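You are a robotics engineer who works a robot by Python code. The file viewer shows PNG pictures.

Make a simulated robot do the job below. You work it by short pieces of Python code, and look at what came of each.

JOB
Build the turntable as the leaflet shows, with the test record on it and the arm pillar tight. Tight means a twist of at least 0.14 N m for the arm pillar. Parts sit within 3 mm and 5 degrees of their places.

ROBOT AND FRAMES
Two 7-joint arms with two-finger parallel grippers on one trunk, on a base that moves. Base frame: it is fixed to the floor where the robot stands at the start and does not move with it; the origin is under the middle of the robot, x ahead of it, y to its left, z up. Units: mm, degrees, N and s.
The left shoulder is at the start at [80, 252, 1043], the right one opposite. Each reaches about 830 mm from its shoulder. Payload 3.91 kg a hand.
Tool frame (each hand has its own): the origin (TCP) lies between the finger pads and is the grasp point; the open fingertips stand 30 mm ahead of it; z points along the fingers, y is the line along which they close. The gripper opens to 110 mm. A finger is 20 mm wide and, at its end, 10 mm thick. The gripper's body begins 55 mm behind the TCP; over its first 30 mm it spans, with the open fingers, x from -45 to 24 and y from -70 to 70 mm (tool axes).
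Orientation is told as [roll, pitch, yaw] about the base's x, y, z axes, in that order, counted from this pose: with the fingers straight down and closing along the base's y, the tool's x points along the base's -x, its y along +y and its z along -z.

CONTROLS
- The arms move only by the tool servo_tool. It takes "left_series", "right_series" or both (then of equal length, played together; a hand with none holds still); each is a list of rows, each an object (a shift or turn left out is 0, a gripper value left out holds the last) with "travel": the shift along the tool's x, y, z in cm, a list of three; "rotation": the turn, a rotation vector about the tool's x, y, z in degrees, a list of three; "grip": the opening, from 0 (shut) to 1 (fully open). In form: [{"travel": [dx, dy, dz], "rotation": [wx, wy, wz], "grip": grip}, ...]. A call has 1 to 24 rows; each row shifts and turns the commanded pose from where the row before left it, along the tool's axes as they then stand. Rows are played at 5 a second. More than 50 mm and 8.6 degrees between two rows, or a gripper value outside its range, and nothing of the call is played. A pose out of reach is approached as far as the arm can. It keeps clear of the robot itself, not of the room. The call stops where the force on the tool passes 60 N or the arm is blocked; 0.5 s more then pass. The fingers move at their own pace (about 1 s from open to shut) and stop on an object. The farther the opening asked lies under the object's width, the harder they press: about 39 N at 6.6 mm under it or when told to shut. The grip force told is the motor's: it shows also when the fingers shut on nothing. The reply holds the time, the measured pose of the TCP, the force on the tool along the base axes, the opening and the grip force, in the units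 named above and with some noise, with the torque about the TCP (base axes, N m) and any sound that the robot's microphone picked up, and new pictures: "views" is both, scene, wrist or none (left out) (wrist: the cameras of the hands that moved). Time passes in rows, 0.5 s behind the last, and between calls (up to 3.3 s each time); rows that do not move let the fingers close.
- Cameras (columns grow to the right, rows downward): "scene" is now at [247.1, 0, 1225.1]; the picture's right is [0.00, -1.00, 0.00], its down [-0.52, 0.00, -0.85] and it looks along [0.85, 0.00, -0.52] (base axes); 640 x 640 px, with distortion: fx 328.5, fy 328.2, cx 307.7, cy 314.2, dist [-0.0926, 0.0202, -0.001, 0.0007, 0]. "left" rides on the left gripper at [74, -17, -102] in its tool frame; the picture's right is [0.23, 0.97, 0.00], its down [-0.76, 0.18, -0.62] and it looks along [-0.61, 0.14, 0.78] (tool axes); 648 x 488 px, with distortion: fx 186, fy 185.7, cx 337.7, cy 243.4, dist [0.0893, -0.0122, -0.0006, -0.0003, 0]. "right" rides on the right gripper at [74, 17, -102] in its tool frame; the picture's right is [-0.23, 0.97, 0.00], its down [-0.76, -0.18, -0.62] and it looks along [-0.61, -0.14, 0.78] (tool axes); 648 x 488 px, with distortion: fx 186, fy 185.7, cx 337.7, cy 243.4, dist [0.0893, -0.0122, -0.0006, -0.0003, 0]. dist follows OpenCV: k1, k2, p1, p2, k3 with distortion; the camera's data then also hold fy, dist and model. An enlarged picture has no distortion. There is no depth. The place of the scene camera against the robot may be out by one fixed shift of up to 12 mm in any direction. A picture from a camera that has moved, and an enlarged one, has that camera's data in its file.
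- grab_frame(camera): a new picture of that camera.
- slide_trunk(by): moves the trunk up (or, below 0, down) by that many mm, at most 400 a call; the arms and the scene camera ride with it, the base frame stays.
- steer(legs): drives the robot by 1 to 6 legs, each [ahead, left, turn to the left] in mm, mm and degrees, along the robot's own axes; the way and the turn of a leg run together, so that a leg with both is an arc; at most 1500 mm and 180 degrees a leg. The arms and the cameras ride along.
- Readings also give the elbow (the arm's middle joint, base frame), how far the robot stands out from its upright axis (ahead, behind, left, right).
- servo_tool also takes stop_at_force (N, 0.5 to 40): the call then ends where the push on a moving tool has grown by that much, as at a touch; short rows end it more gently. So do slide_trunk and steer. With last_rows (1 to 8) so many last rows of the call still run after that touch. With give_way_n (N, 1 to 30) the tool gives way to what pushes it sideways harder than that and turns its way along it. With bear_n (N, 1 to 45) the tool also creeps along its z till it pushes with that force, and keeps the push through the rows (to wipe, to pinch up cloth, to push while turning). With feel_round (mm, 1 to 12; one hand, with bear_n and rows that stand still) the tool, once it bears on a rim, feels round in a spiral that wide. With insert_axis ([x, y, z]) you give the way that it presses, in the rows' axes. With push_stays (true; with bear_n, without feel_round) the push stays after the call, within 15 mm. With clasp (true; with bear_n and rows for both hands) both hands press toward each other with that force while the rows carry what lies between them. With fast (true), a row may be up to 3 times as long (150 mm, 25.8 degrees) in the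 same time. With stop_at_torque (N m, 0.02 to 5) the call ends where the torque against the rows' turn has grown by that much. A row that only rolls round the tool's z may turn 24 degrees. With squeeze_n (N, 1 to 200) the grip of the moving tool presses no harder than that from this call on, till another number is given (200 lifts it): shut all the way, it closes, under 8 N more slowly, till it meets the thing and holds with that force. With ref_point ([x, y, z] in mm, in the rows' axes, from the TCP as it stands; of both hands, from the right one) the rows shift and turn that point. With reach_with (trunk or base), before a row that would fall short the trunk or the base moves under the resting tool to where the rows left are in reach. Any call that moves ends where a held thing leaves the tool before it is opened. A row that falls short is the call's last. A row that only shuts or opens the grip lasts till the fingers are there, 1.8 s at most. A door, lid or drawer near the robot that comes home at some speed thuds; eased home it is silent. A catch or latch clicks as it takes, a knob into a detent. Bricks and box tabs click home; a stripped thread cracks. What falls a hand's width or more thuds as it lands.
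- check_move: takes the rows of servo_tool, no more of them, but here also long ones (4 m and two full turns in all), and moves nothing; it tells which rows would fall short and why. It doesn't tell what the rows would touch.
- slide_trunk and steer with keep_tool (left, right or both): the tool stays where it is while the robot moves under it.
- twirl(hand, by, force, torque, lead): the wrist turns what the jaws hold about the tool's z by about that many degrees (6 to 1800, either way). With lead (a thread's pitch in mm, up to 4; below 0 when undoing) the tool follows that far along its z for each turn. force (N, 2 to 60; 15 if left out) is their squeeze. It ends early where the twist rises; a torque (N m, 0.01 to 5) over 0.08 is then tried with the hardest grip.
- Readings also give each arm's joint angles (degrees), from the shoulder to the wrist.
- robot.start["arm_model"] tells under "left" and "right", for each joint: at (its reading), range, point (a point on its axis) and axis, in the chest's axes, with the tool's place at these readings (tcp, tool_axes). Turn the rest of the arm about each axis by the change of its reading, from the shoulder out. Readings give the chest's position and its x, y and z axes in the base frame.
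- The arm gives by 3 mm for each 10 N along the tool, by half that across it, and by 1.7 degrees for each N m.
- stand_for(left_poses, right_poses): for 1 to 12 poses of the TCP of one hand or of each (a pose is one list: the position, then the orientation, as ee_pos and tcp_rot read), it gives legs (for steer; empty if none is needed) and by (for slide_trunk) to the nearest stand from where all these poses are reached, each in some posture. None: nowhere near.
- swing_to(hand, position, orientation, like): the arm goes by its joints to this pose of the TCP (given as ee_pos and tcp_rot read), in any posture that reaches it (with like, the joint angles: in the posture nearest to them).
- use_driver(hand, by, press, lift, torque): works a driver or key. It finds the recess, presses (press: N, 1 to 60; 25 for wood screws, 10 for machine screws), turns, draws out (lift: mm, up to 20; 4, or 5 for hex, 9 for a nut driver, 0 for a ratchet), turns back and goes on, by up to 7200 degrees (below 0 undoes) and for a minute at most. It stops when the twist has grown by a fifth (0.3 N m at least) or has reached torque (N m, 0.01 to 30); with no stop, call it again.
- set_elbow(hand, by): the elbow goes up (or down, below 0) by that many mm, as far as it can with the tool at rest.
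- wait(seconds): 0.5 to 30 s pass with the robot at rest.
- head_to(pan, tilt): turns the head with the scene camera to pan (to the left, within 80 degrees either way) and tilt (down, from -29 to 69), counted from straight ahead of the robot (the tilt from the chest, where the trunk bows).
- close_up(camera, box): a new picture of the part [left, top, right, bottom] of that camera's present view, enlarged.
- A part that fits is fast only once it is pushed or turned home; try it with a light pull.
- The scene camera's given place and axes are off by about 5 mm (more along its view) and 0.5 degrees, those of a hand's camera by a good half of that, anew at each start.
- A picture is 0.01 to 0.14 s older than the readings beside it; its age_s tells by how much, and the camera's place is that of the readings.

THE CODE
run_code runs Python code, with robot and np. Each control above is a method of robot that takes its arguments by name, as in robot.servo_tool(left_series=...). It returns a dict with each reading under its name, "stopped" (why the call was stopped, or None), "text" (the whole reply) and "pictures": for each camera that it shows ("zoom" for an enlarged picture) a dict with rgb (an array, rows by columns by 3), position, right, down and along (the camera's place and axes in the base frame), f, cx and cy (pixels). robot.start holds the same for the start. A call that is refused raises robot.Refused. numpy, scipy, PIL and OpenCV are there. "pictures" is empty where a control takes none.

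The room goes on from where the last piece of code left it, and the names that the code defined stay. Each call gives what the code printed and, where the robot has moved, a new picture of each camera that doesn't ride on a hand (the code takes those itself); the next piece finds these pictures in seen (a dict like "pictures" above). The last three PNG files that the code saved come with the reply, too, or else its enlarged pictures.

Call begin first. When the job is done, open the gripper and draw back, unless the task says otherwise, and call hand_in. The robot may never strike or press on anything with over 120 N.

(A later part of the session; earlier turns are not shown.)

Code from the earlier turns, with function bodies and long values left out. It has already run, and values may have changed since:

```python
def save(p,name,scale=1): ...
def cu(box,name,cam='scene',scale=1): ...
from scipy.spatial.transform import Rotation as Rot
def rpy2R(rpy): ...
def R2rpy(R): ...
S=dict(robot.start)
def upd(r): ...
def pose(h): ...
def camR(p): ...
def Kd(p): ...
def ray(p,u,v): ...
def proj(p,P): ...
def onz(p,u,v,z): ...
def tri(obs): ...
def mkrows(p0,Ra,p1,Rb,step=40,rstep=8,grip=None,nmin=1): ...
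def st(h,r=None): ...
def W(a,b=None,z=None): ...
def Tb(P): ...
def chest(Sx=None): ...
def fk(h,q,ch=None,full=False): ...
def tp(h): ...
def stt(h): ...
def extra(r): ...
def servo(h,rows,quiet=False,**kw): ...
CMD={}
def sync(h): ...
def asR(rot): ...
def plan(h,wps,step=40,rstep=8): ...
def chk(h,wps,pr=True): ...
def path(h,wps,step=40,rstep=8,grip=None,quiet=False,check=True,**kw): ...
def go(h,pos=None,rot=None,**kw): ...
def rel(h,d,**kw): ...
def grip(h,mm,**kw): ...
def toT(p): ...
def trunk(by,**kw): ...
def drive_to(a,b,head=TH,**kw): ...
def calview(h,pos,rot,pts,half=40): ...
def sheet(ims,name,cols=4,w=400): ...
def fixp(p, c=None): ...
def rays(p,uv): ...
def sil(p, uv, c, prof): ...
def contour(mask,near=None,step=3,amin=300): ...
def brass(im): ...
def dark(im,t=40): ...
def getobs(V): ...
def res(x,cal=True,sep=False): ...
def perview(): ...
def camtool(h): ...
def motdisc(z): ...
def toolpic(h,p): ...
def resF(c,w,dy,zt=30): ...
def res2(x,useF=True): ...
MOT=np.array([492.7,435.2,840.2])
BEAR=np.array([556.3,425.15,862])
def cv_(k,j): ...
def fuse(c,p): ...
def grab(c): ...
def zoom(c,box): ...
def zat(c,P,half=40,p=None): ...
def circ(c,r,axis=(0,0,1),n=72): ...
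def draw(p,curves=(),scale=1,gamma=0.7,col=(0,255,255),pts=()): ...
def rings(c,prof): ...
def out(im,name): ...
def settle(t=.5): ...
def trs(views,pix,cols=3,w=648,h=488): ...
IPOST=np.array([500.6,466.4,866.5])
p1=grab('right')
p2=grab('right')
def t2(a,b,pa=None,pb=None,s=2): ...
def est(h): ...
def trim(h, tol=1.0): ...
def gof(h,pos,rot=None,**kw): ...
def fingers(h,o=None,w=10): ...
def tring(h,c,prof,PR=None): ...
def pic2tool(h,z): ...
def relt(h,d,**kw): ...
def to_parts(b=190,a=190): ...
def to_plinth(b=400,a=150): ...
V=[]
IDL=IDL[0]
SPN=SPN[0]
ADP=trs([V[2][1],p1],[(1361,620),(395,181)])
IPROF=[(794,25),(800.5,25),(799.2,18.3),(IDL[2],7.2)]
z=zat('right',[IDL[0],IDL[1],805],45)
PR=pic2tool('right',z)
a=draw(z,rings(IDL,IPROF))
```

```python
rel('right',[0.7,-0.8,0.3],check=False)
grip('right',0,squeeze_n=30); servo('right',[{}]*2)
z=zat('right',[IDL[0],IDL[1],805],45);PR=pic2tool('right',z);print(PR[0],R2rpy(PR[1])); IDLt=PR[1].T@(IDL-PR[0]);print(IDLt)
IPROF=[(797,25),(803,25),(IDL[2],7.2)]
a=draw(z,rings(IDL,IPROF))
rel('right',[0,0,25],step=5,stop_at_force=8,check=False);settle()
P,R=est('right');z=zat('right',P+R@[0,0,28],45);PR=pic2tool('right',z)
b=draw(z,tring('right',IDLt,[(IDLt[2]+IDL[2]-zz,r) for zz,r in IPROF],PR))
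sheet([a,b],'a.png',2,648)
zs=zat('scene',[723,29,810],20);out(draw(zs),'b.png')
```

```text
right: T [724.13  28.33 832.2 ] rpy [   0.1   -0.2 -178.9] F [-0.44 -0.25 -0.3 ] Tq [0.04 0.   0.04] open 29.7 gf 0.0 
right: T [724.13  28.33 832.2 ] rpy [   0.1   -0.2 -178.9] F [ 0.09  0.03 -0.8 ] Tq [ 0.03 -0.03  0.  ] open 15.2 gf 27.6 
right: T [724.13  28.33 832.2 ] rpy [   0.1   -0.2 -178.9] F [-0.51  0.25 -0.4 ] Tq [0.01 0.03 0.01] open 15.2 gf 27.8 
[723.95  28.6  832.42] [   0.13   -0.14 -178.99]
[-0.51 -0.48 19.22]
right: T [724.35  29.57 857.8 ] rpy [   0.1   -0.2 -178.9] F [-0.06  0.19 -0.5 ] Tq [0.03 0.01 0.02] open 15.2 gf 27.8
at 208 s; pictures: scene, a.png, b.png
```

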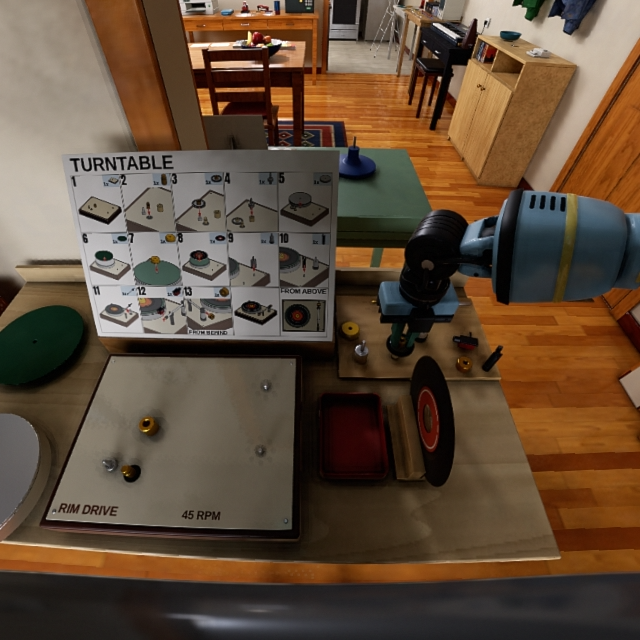

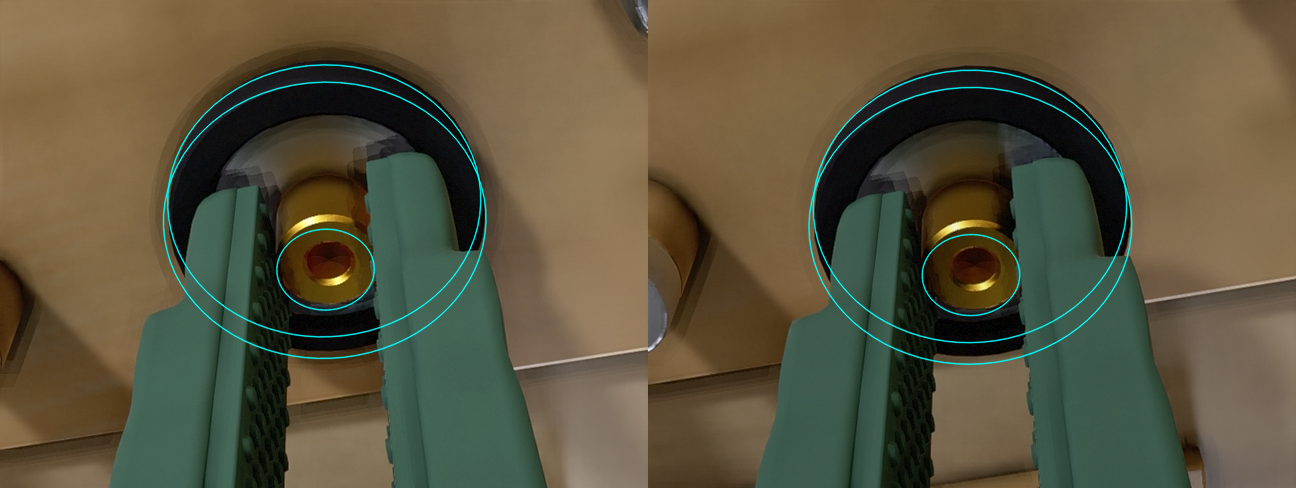

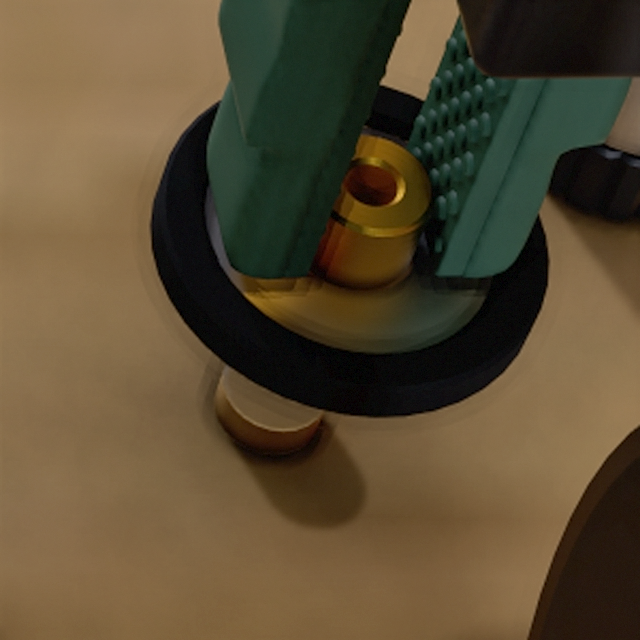

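```python
def intool(h,z,u,v,zt): return onz(fixp(toolpic(h,z)),u,v,zt)
IDLt=intool('right',z,329,268,19.2);print(IDLt)
path('right',[([724,29,1050],None),([620,40,1050],[0,0,-90]),([580,40,1050],[0,0,0])])
drive_to(150,400)
def target(h,P,rot,off):
    R=asR(rot); return np.array(P,float)-R@np.array(off,float)
rot=[0,0,0]
gof('right',target('right',[IPOST[0],IPOST[1],945],rot,IDLt),rot)
z=zat('right',[500,455,880],50);PR=pic2tool('right',z);print(PR[0],R2rpy(PR[1]))
out(draw(z,rings(MOT,[(840.2,11.9),(865,4.3)])+rings(IPOST,[(840,7),(866.5,2)])+tring('right',IDLt,[(19.2,7.2),(31,25),(36,25)],PR),2),'a.png')
```

```text
[ 0.63  0.76 19.2 ]
right: T [ 580.3    40.31 1048.3 ] rpy [0. 0. 0.] F [ 0.13  0.25 -0.2 ] Tq [ 0.04  0.01 -0.01] open 15.2 gf 27.1 
robot at [147.58 395.36   0.  ] -18.3 None stands out [431.0, 286.0, 601.0, 520.0]
trim err [-0.52 -1.05 -0.92] [ 0.07 -0.06  0.11]
[500.71 464.59 963.28] [ 0.07 -0.06  0.11]
at 221 s; pictures: scene, a.png
```

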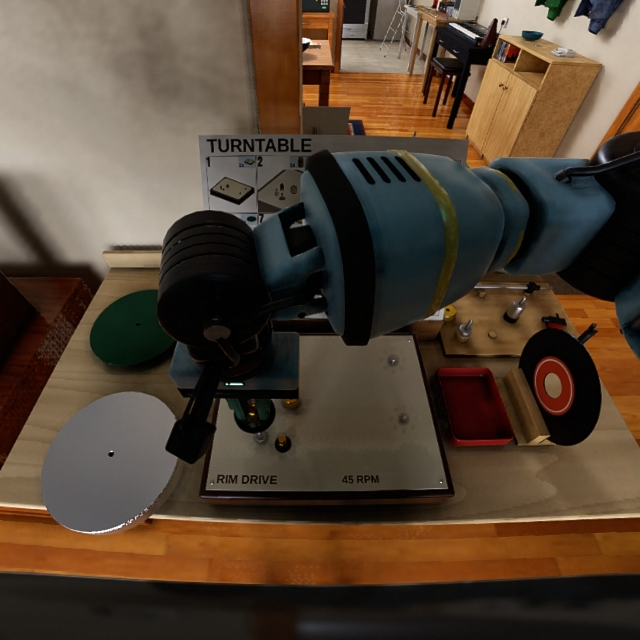

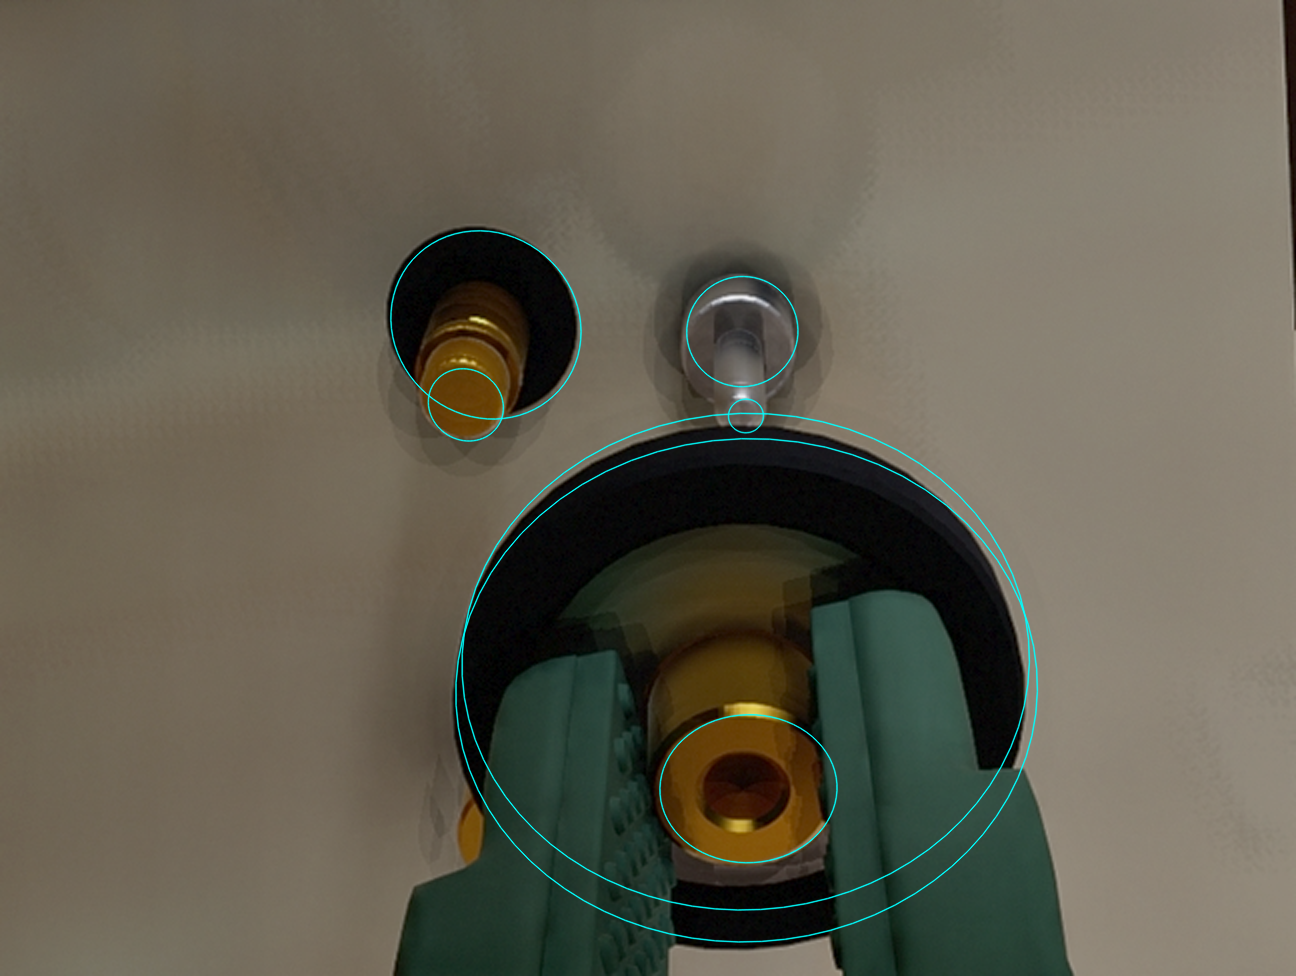

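```python
go('right',[500.7,466.5,910],step=15,stop_at_force=4,check=False);settle()
z1=zat('right',[500,455,870],50);PR1=pic2tool('right',z1);print(PR1[0])
r=rel('right',[0,0,-28],step=1.5,stop_at_force=4,check=False)
settle();stt('right')
z=zat('right',[500,455,860],50); PR=pic2tool('right',z);print(PR[0])
ov=rings(MOT,[(840.2,11.9),(865,4.3)])
sheet([draw(z1,ov),draw(z,ov+rings(IPOST,[(PR[0][2]-19.2,7.2)]))],'a.png',2,648)
```

```text
right: T [497.18 464.88 909.6 ] rpy [0.1 0.  0.3] F [ 0.32  0.32 -0.9 ] Tq [-0.01 -0.   -0.03] open 15.2 gf 27.4 
[497.33 465.   909.6 ]
   >> stopped in row 4 (right hand): the force on the tool changed by as much as was asked; the commanded pose now lies on the row's line, as far along as the tool got
right: T [499.46 465.01 905.4 ] rpy [0.1 0.  0.3] F [-0.73 -0.03 -0.1 ] Tq [-0.01  0.02  0.02] open 15.2 gf 27.9 STOP:stopped in row 4 (right hand): the force on the tool changed by as much as was asked; the commanded pose now lies on the row's line, as far along as the tool got
right: T [497.28 463.65 906.5 ] rpy [0.1 0.  0.3] F [ 0.16 -0.16 -0.7 ] Tq [ 0.03  0.03 -0.03] open 15.2 gf 27.7 
[499.   463.83 905.71]
at 226 s; pictures: scene, a.png
```

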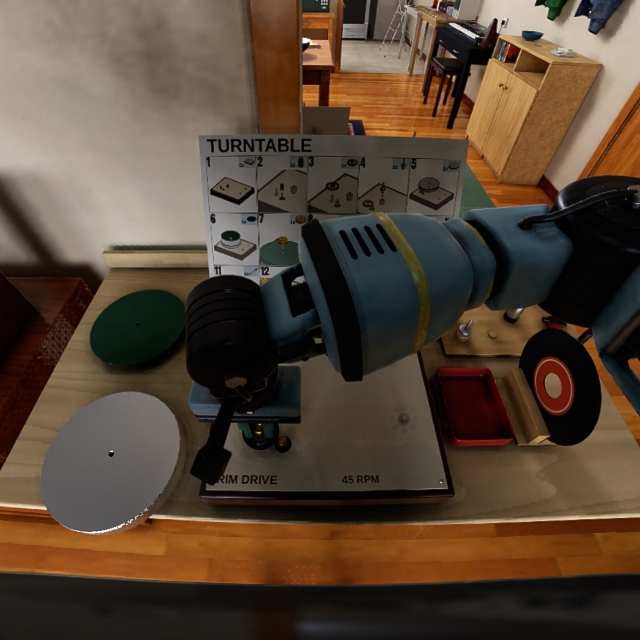

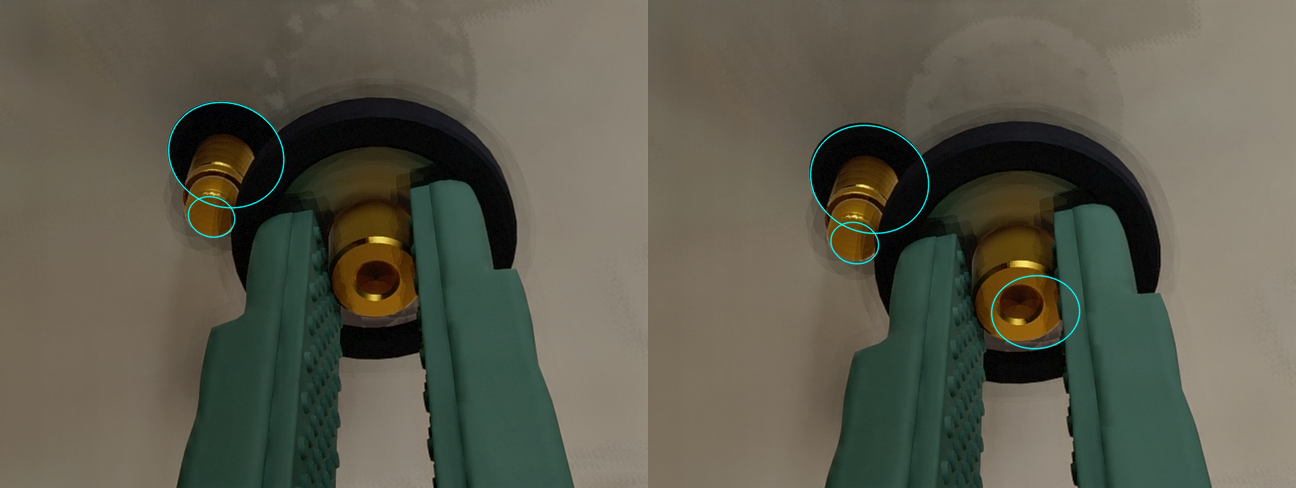

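```python
def home_in(h,pos,rot=None,tol=0.6,n=6,gain=0.9,**kw):
    pos=np.array(pos,float); Rt=None if rot is None else asR(rot)
    for i in range(n):
        P,R=est(h); e=pos-P
        er=np.zeros(3) if Rt is None else Rot.from_matrix(Rt@R.T).as_rotvec()
        if np.linalg.norm(e[:2])<tol and abs(e[2])<1.0 and np.degrees(np.linalg.norm(er))<0.35: break
        c,Rc=CMD[h]
        go(h,c+gain*e,Rot.from_rotvec(er*gain).as_matrix()@Rc,quiet=True,check=False,**kw); settle()
    P,R=est(h); print('home_in',i,'err',P-pos,R2rpy(R)); return P,R
rel('right',[0,0,3],check=False)
home_in('right',[500.7,466.1,908.5],[0,0,0])
z=zat('right',[500,455,860],50); PR=pic2tool('right',z);print(PR[0])
out(draw(z,ov+rings(IPOST,[(PR[0][2]-19.2,7.2)]),2),'a.png')
```

```text
right: T [499.65 463.18 908.3 ] rpy [ 0.1 -0.1  0.3] F [-0.22  0.03  0.1 ] Tq [ 0.   -0.01  0.01] open 15.2 gf 27.3 
home_in 2 err [ 0.51 -0.28  0.37] [-0.03 -0.03  0.18]
[501.21 465.82 908.87]
at 228 s; pictures: scene, a.png
```

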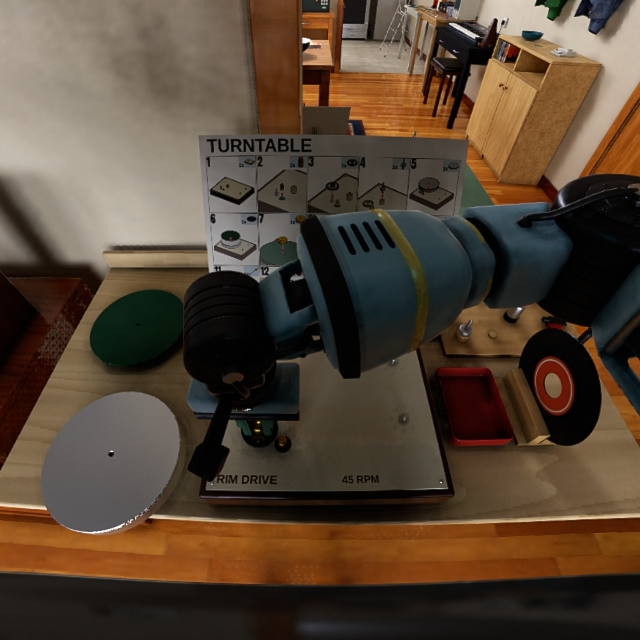

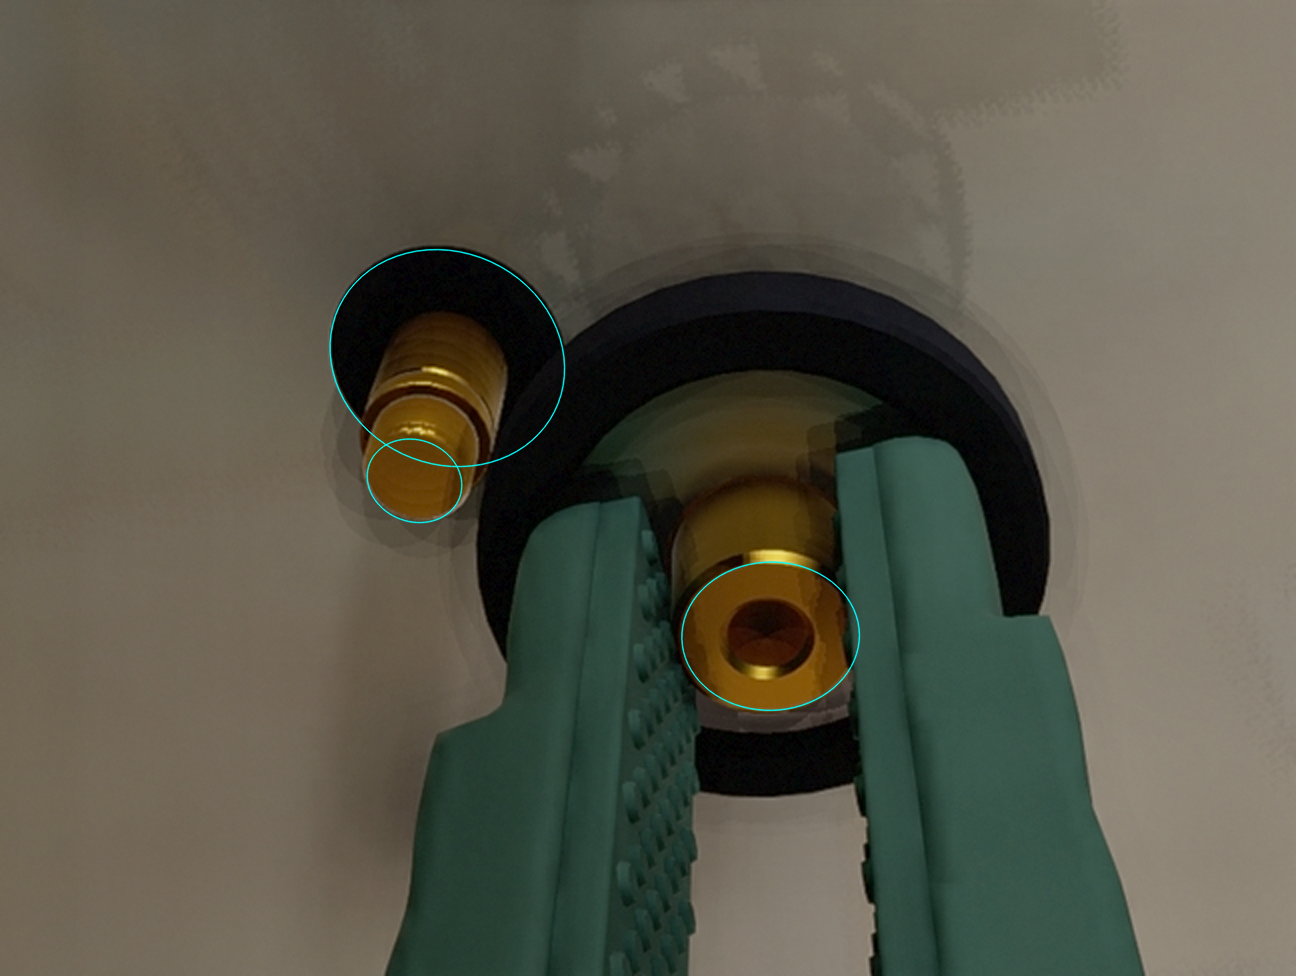

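```python
r=rel('right',[0,0,-26],step=1.5,stop_at_force=5,check=False)
settle();stt('right')
z=zat('right',[500,455,860],50); PR=pic2tool('right',z);print(PR[0])
out(draw(z,ov+rings(IPOST,[(PR[0][2]-19.2,7.2)]),1.5),'a.png')
```

```text
>> stopped in row 5 (right hand): the force on the tool changed by as much as was asked; the commanded pose now lies on the row's line, as far along as the tool got
right: T [499.46 466.28 906.1 ] rpy [0.1 0.  0.3] F [ 0.25 -0.44  0.1 ] Tq [-0.01  0.01  0.  ] open 15.2 gf 27.3 STOP:stopped in row 5 (right hand): the force on the tool changed by as much as was asked; the commanded pose now lies on the row's line, as far along as the tool got
right: T [499.46 466.28 906.1 ] rpy [0.1 0.  0.3] F [-0.44 -0.57  0.2 ] Tq [-0.03 -0.    0.01] open 15.2 gf 27.7 
[500.68 466.31 905.89]
at 230 s; pictures: scene, a.png
```

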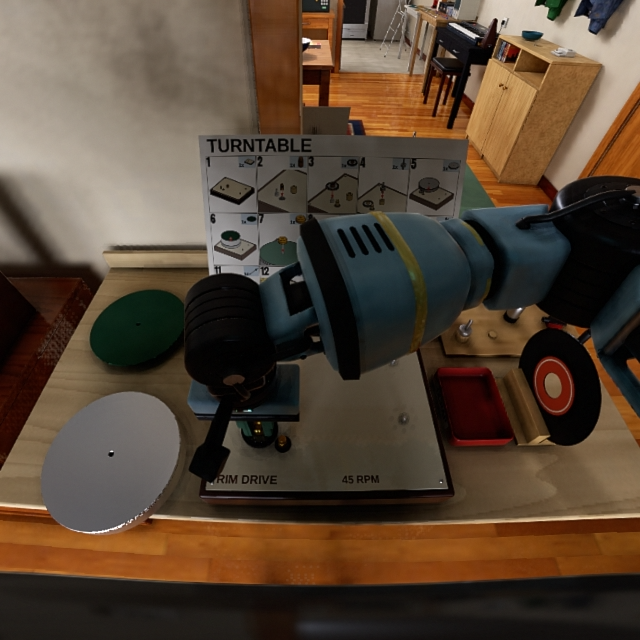

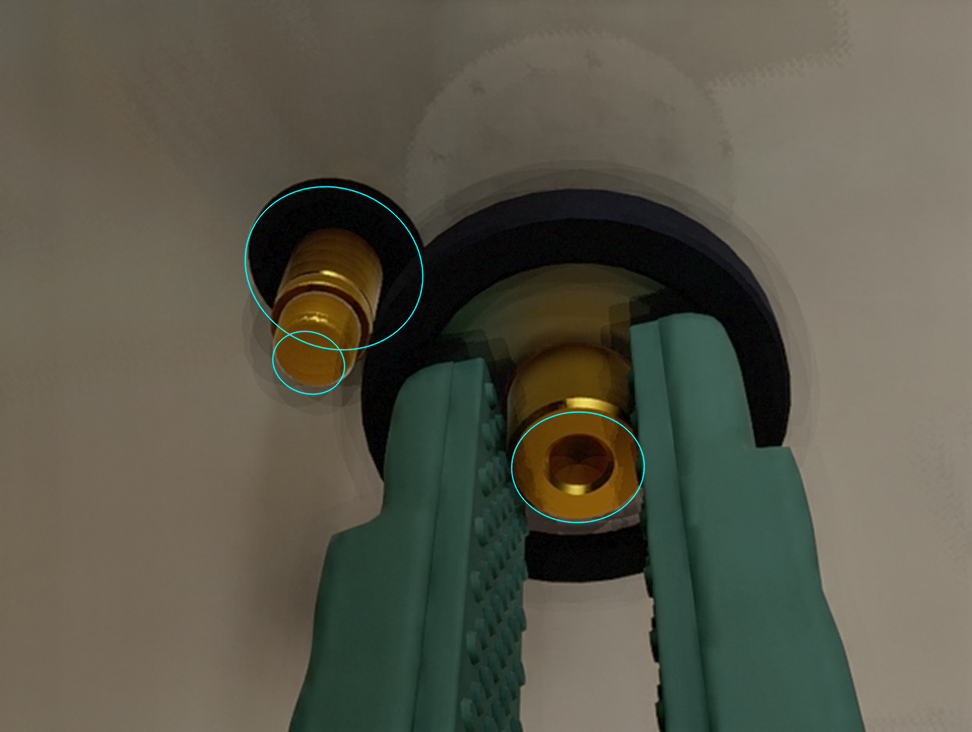

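```python
r=servo('right',[{}]*5,bear_n=9,feel_round=3); sync('right')
settle();stt('right')
z=zat('right',[500,455,860],50); PR=pic2tool('right',z);print(PR[0])
out(draw(z,ov+rings(IPOST,[(PR[0][2]-19.2,7.2)]),1.5),'a.png')
```

```text
right: T [499.21 466.4  887.3 ] rpy [ 0.1 -0.1 -0.2] F [ 0.06 -0.51 -0.3 ] Tq [-0.01 -0.01  0.  ] open 15.2 gf 27.7 STOP:stopped in row 5 (right hand): it sank and bears again, or is held from two sides; the commanded pose is now the measured one
   >> the right tool went since the first touch: [-1.2, 1.5, -18.9]
   >> stopped in row 5 (right hand): it sank and bears again, or is held from two sides; the commanded pose is now the measured one
right: T [499.21 466.4  887.3 ] rpy [ 0.1 -0.2 -0.2] F [0.47 1.11 1.1 ] Tq [-0.01  0.01  0.02] open 15.2 gf 27.5 
[499.29 465.95 887.27]
at 236 s; pictures: scene, a.png
```

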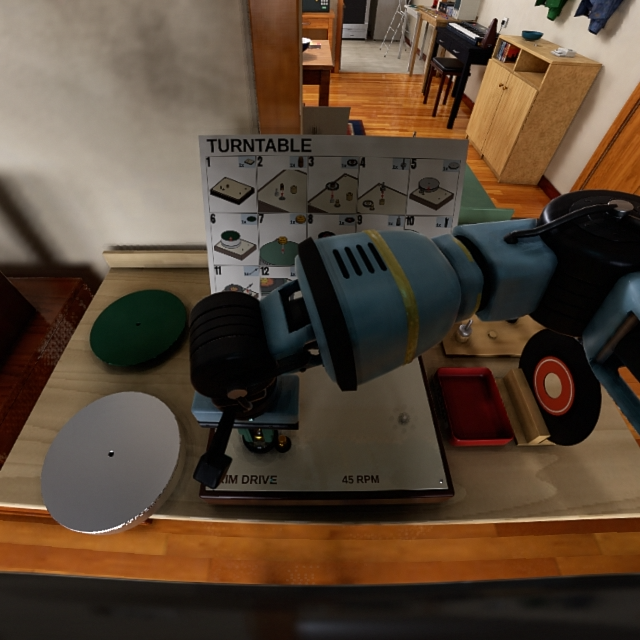

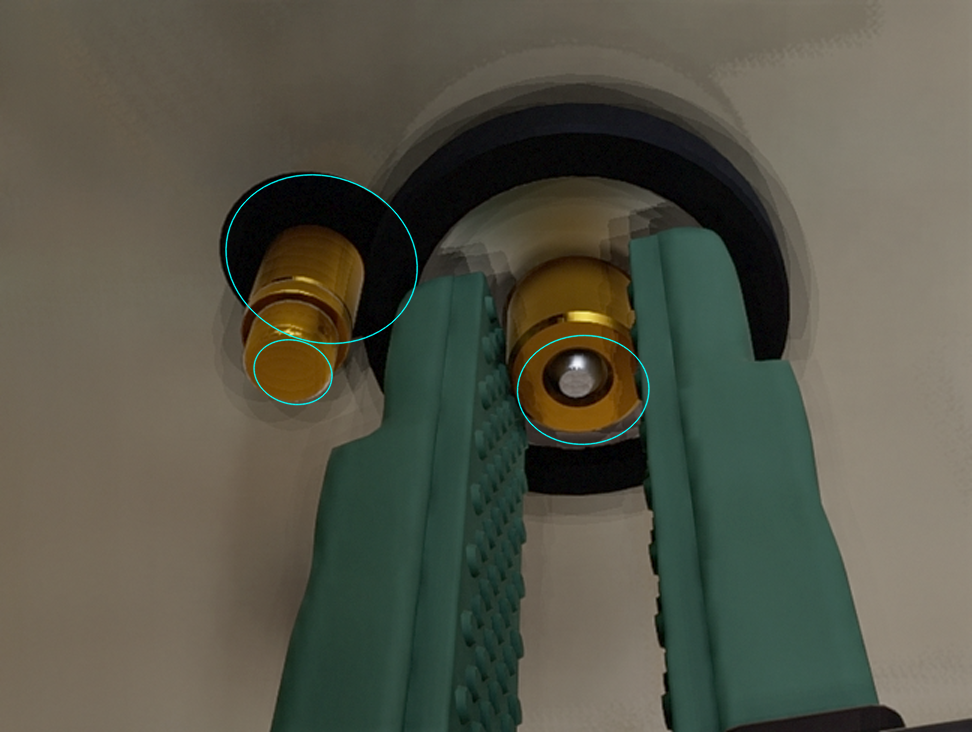

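```python
r=rel('right',[0,0,-5],step=0.5,stop_at_force=10,check=False);settle();print(est('right')[0])
grip('right',28)
rel('right',[0,0,45],step=15);settle()
go('right',[505,455,930],[0,-25,0]);settle()
z=zat('right',[500,455,855],45)
out(draw(z,ov+rings(IPOST,[(866.5,2),(840,7)]),1.5),'a.png')
```

```text
>> stopped in row 8 (right hand): the force on the tool changed by as much as was asked; the commanded pose now lies on the row's line, as far along as the tool got
right: T [499.21 466.4  887.3 ] rpy [ 0.1 -0.2 -0.2] F [-0.28 -0.41  0.7 ] Tq [0.03 0.02 0.01] open 15.2 gf 26.9 STOP:stopped in row 8 (right hand): the force on the tool changed by as much as was asked; the commanded pose now lies on the row's line, as far along as the tool got
[499.29 465.94 887.28]
right: T [500.91 466.97 887.1 ] rpy [ 0.1 -0.2 -0.2] F [ 0.1 -0.6  0.1] Tq [0.02 0.01 0.04] open 28.0 gf 0.1 
right: T [500.47 465.14 931.2 ] rpy [ 0.1 -0.2 -0.2] F [ 0.16 -0.79  0.5 ] Tq [-0.02 -0.01 -0.01] open 28.0 gf 0.0 
right: T [505.39 454.87 929.1 ] rpy [  0.1 -24.8  -0.4] F [-0.13  0.06  0.4 ] Tq [ 0.01  0.   -0.02] open 28.0 gf 0.1
at 243 s; pictures: scene, a.png
```

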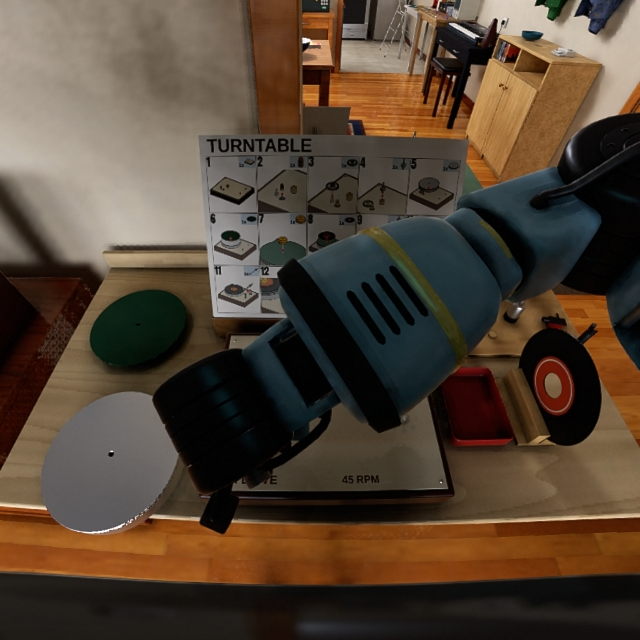

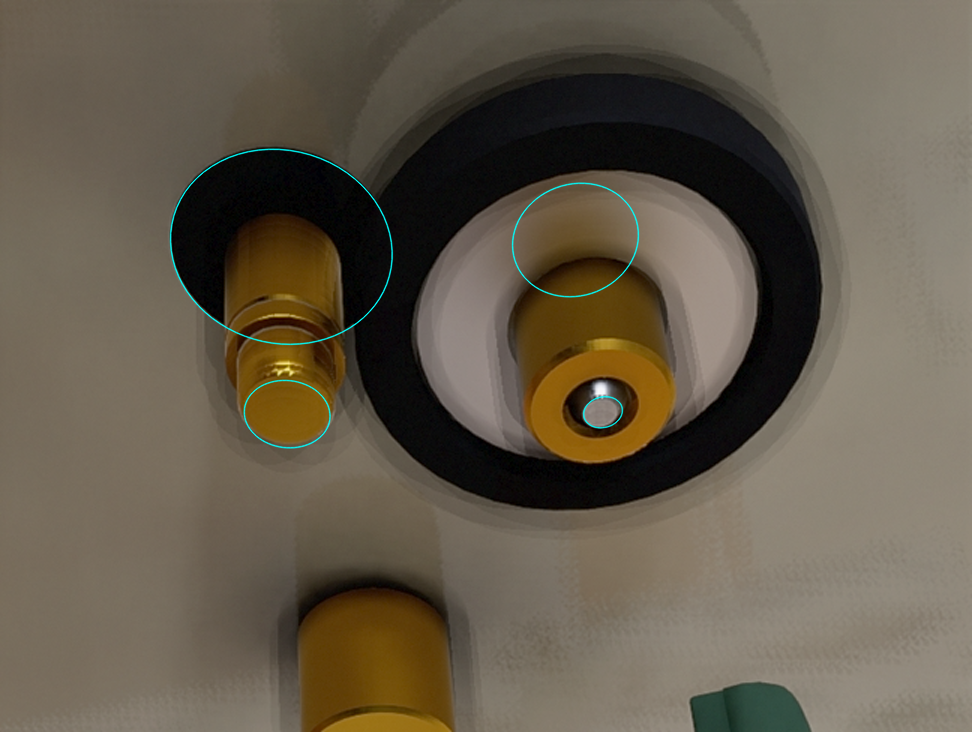

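```python
def plane_line(pa,la,pb,lb):
    oa,Da=rays(pa,la); ob,Db=rays(pb,lb)
    nb=np.cross(Db[0],Db[1])
    return [oa+d*((ob-oa)@nb)/(d@nb) for d in Da]
print(plane_line(p1,np.array([[859,292],[925,440]])/2,p2,np.array([[1083,231],[1296,474]])/2))
go('right',[520,400,1000],[0,0,0],quiet=True)
to_parts()
path('right',[([700,0,1050],[0,0,-130]),([715,40,1020],[0,0,130]),([715,60,980],[0,0,90])],grip=24/110);settle()
print(S['right_joint angles'])
p3=grab('right');out(draw(p3,scale=2),'a.png')
```

```text
[array([714.29, 154.84, 841.5 ]), array([777.42, 157.88, 955.39])]
robot at [190.62 196.75   0.  ] -18.2 None stands out [452.0, 286.0, 602.0, 365.0]
right: T [713.25  59.91 980.1 ] rpy [-0.2  0.  89.9] F [ 0.28 -0.22 -0.5 ] Tq [-0.03  0.01  0.01] open 24.0 gf 0.0 
[134.4, 28.4, -113.1, 95.0, -74.3, 75.4, 151.4]
at 256 s; pictures: scene, a.png
```

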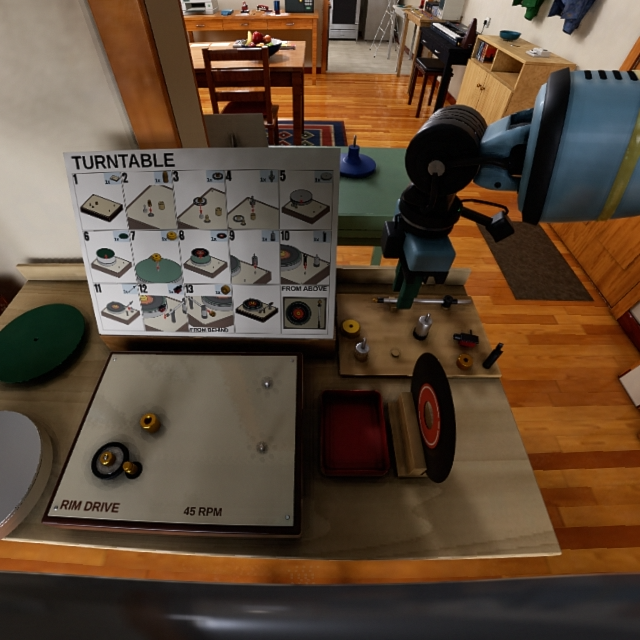

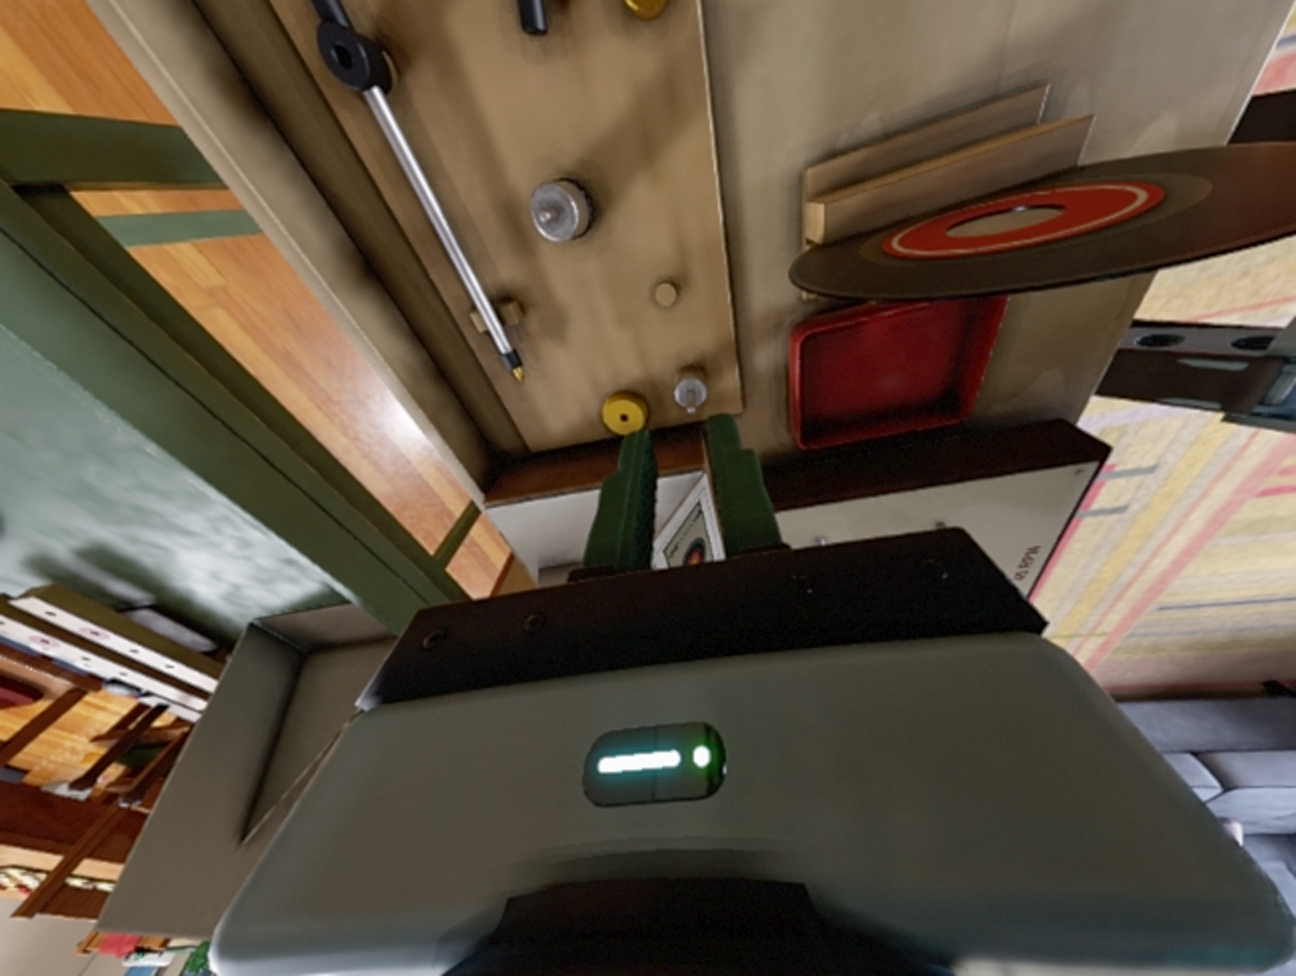

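```python
go('right',[SPN[0],SPN[1],885],[0,0,90],step=15,stop_at_force=5);settle()
home_in('right',[SPN[0],SPN[1],885],[0,0,90],tol=0.8)
SPROF=[(806,11.5),(816.3,11.5),(SPN[2],2)]
z=zat('right',[SPN[0],SPN[1],830],40);a=draw(z,rings(SPN,SPROF)+fingers('right'))
rel('right',[0,0,-36.5],step=8,stop_at_force=5,check=False);settle()
home_in('right',[SPN[0],SPN[1],848.5],[0,0,90],tol=0.6,stop_at_force=5)
z=zat('right',[SPN[0],SPN[1],830],40);b=draw(z,rings(SPN,SPROF)+fingers('right'))
sheet([a,b],'a.png',2,648)
```

```text
right: T [715.1   98.49 884.5 ] rpy [-0.2  0.1 90.1] F [0.03 0.22 0.1 ] Tq [ 0.02 -0.03  0.  ] open 24.0 gf 0.1 
home_in 4 err [-0.08  0.57 -0.9 ] [-0.2   0.13 90.11]
right: T [714.56  98.84 848.9 ] rpy [-0.2  0.1 90. ] F [ 0.06 -0.51 -0.7 ] Tq [ 0.01 -0.01 -0.03] open 24.0 gf 0.0 
home_in 5 err [-0.37 -0.6  -0.38] [ 0.19 -0.45 89.64]
at 274 s; pictures: scene, a.png
```

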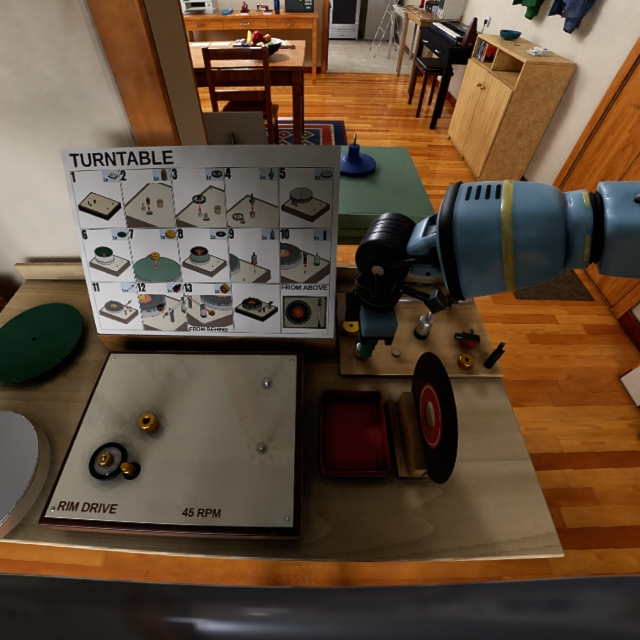

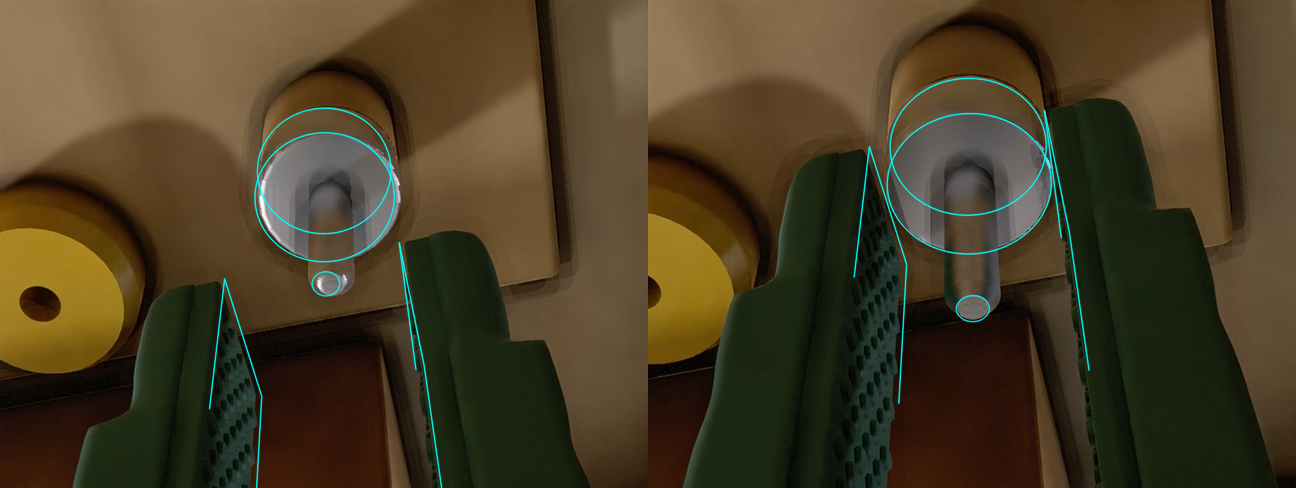

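```python
grip('right',0,squeeze_n=35); servo('right',[{}]*2)
z=zat('right',[SPN[0],SPN[1],830],40);PR=pic2tool('right',z);SPNt=PR[1].T@(SPN-PR[0]);print(SPNt)
a=draw(z,rings(SPN,SPROF))
rel('right',[0,0,30],step=4,stop_at_force=10,check=False)
rel('right',[0,-10,20],step=10,stop_at_force=10,check=False);settle()
P,R=est('right');z=zat('right',P+R@[0,0,28],40);PR=pic2tool('right',z)
b=draw(z,tring('right',SPNt,[(SPNt[2]+SPN[2]-zz,r) for zz,r in SPROF],PR))
sheet([a,b],'a.png',2,648)
zs=zat('scene',P+R@[0,0,40],22);out(draw(zs),'b.png')
```

```text
right: T [715.23  96.85 848.9 ] rpy [ 0.4 -0.4 89.6] F [0.06 0.76 0.5 ] Tq [-0.02 -0.01  0.  ] open 5.6 gf 31.9 
right: T [715.23  96.85 848.9 ] rpy [ 0.4 -0.4 89.6] F [-0.09 -0.35  0.2 ] Tq [-0.01 -0.   -0.01] open 5.6 gf 32.1 
[-0.51 -0.33  4.11]
right: T [715.26  98.02 877.6 ] rpy [ 0.3 -0.4 89.6] F [ 0.44  0.57 -0.6 ] Tq [ 0.02 -0.02  0.  ] open 5.6 gf 32.1 
right: T [715.05  89.51 898.2 ] rpy [ 0.2 -0.3 89.5] F [-0.13 -0.25 -0.8 ] Tq [0.02 0.02 0.  ] open 5.6 gf 32.3
at 280 s; pictures: scene, a.png, b.png
```

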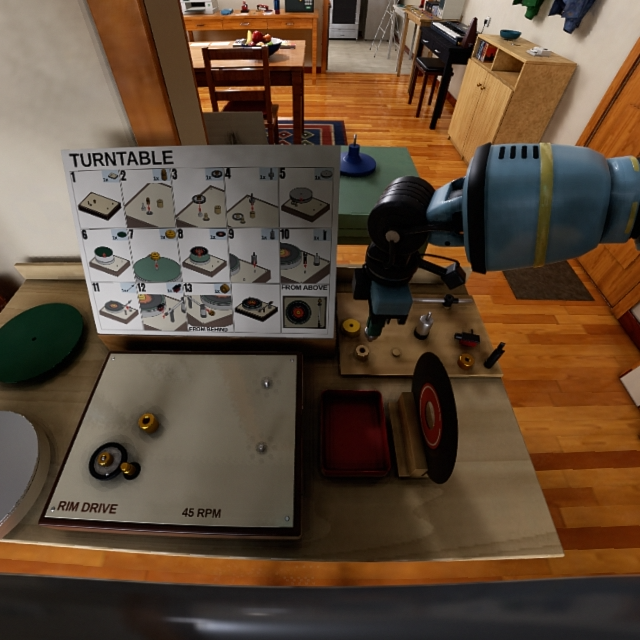

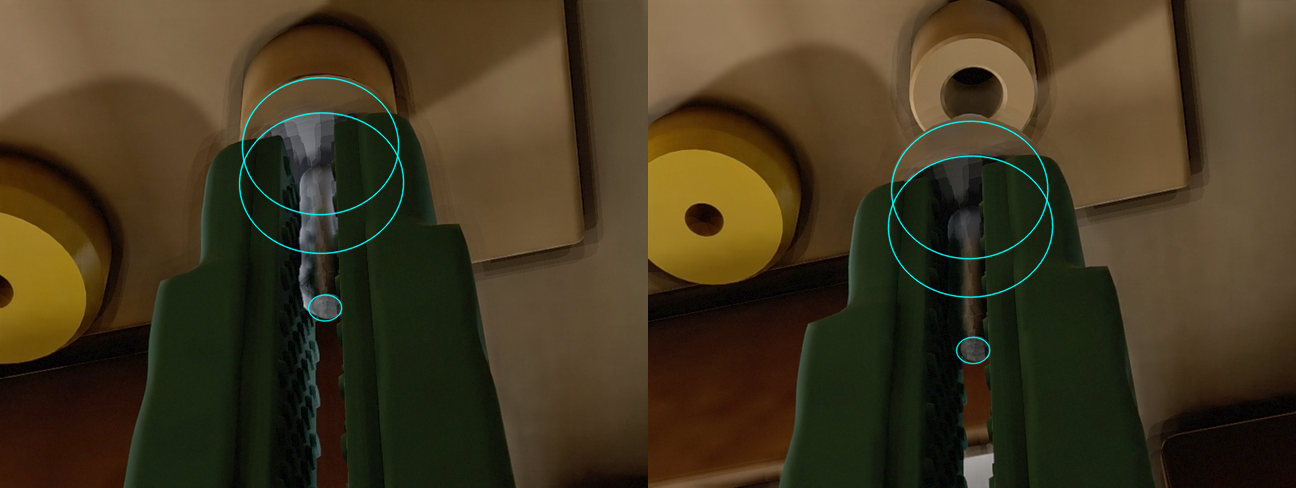

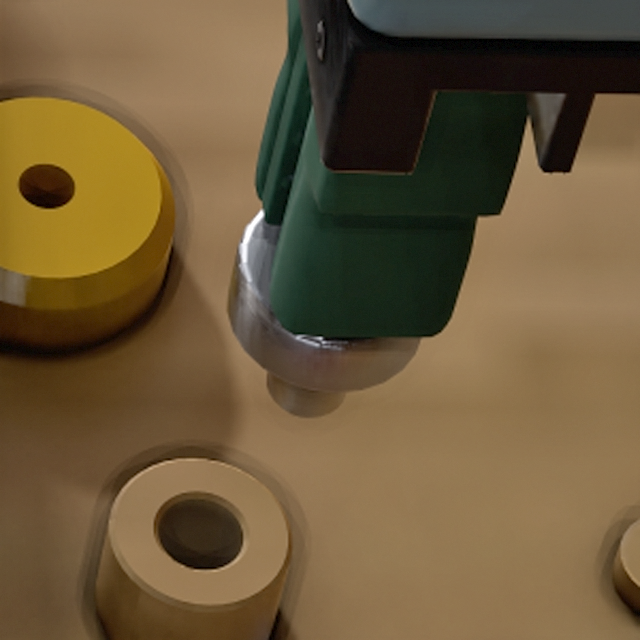

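```python
zt=fixp(toolpic('right',z)); o,D=ray(zt,322,113); print('shaft end', o+D*((4.5-0.8)-o[0])/D[0])
path('right',[([715,60,1060],None),([640,40,1060],[0,0,-170]),([600,40,1060],[0,0,-70]),([580,40,1060],[0,0,0])])
drive_to(160,390)
SPNt=np.array([-0.5,-0.1,59])
rot=[0,0,0]
go('right',target('right',[BEAR[0],BEAR[1],885],rot,SPNt),rot);settle()
home_in('right',target('right',[BEAR[0],BEAR[1],885],rot,SPNt),rot,n=2)
z=zat('right',[BEAR[0],BEAR[1],870],36);PR=pic2tool('right',z);print(PR[0],R2rpy(PR[1]))
out(draw(z,rings(BEAR,[(840,11),(862,10.2),(862,6)])+tring('right',SPNt,[(4.1,2),(42.3,11.5)],PR),2),'a.png')
```

```text
shaft end [ 3.7   0.93 59.29]
right: T [ 578.46   38.86 1057.6 ] rpy [-0.3 -0.3  0.3] F [-0.25 -0.51 -0.5 ] Tq [-0.01 -0.01  0.  ] open 5.6 gf 31.7 
robot at [161.75 390.19   0.  ] -18.5 None stands out [433.0, 284.0, 604.0, 520.0]
right: T [551.62 422.89 942.7 ] rpy [-0.1 -0.2 -0.3] F [ 0.32  0.32 -0.2 ] Tq [-0.01  0.03  0.04] open 5.6 gf 32.2 
home_in 1 err [ 1.66  0.67 -0.39] [ 0.44 -0.04 -0.15]
[557.46 425.92 943.61] [ 0.44 -0.04 -0.15]
at 296 s; pictures: scene, a.png
```

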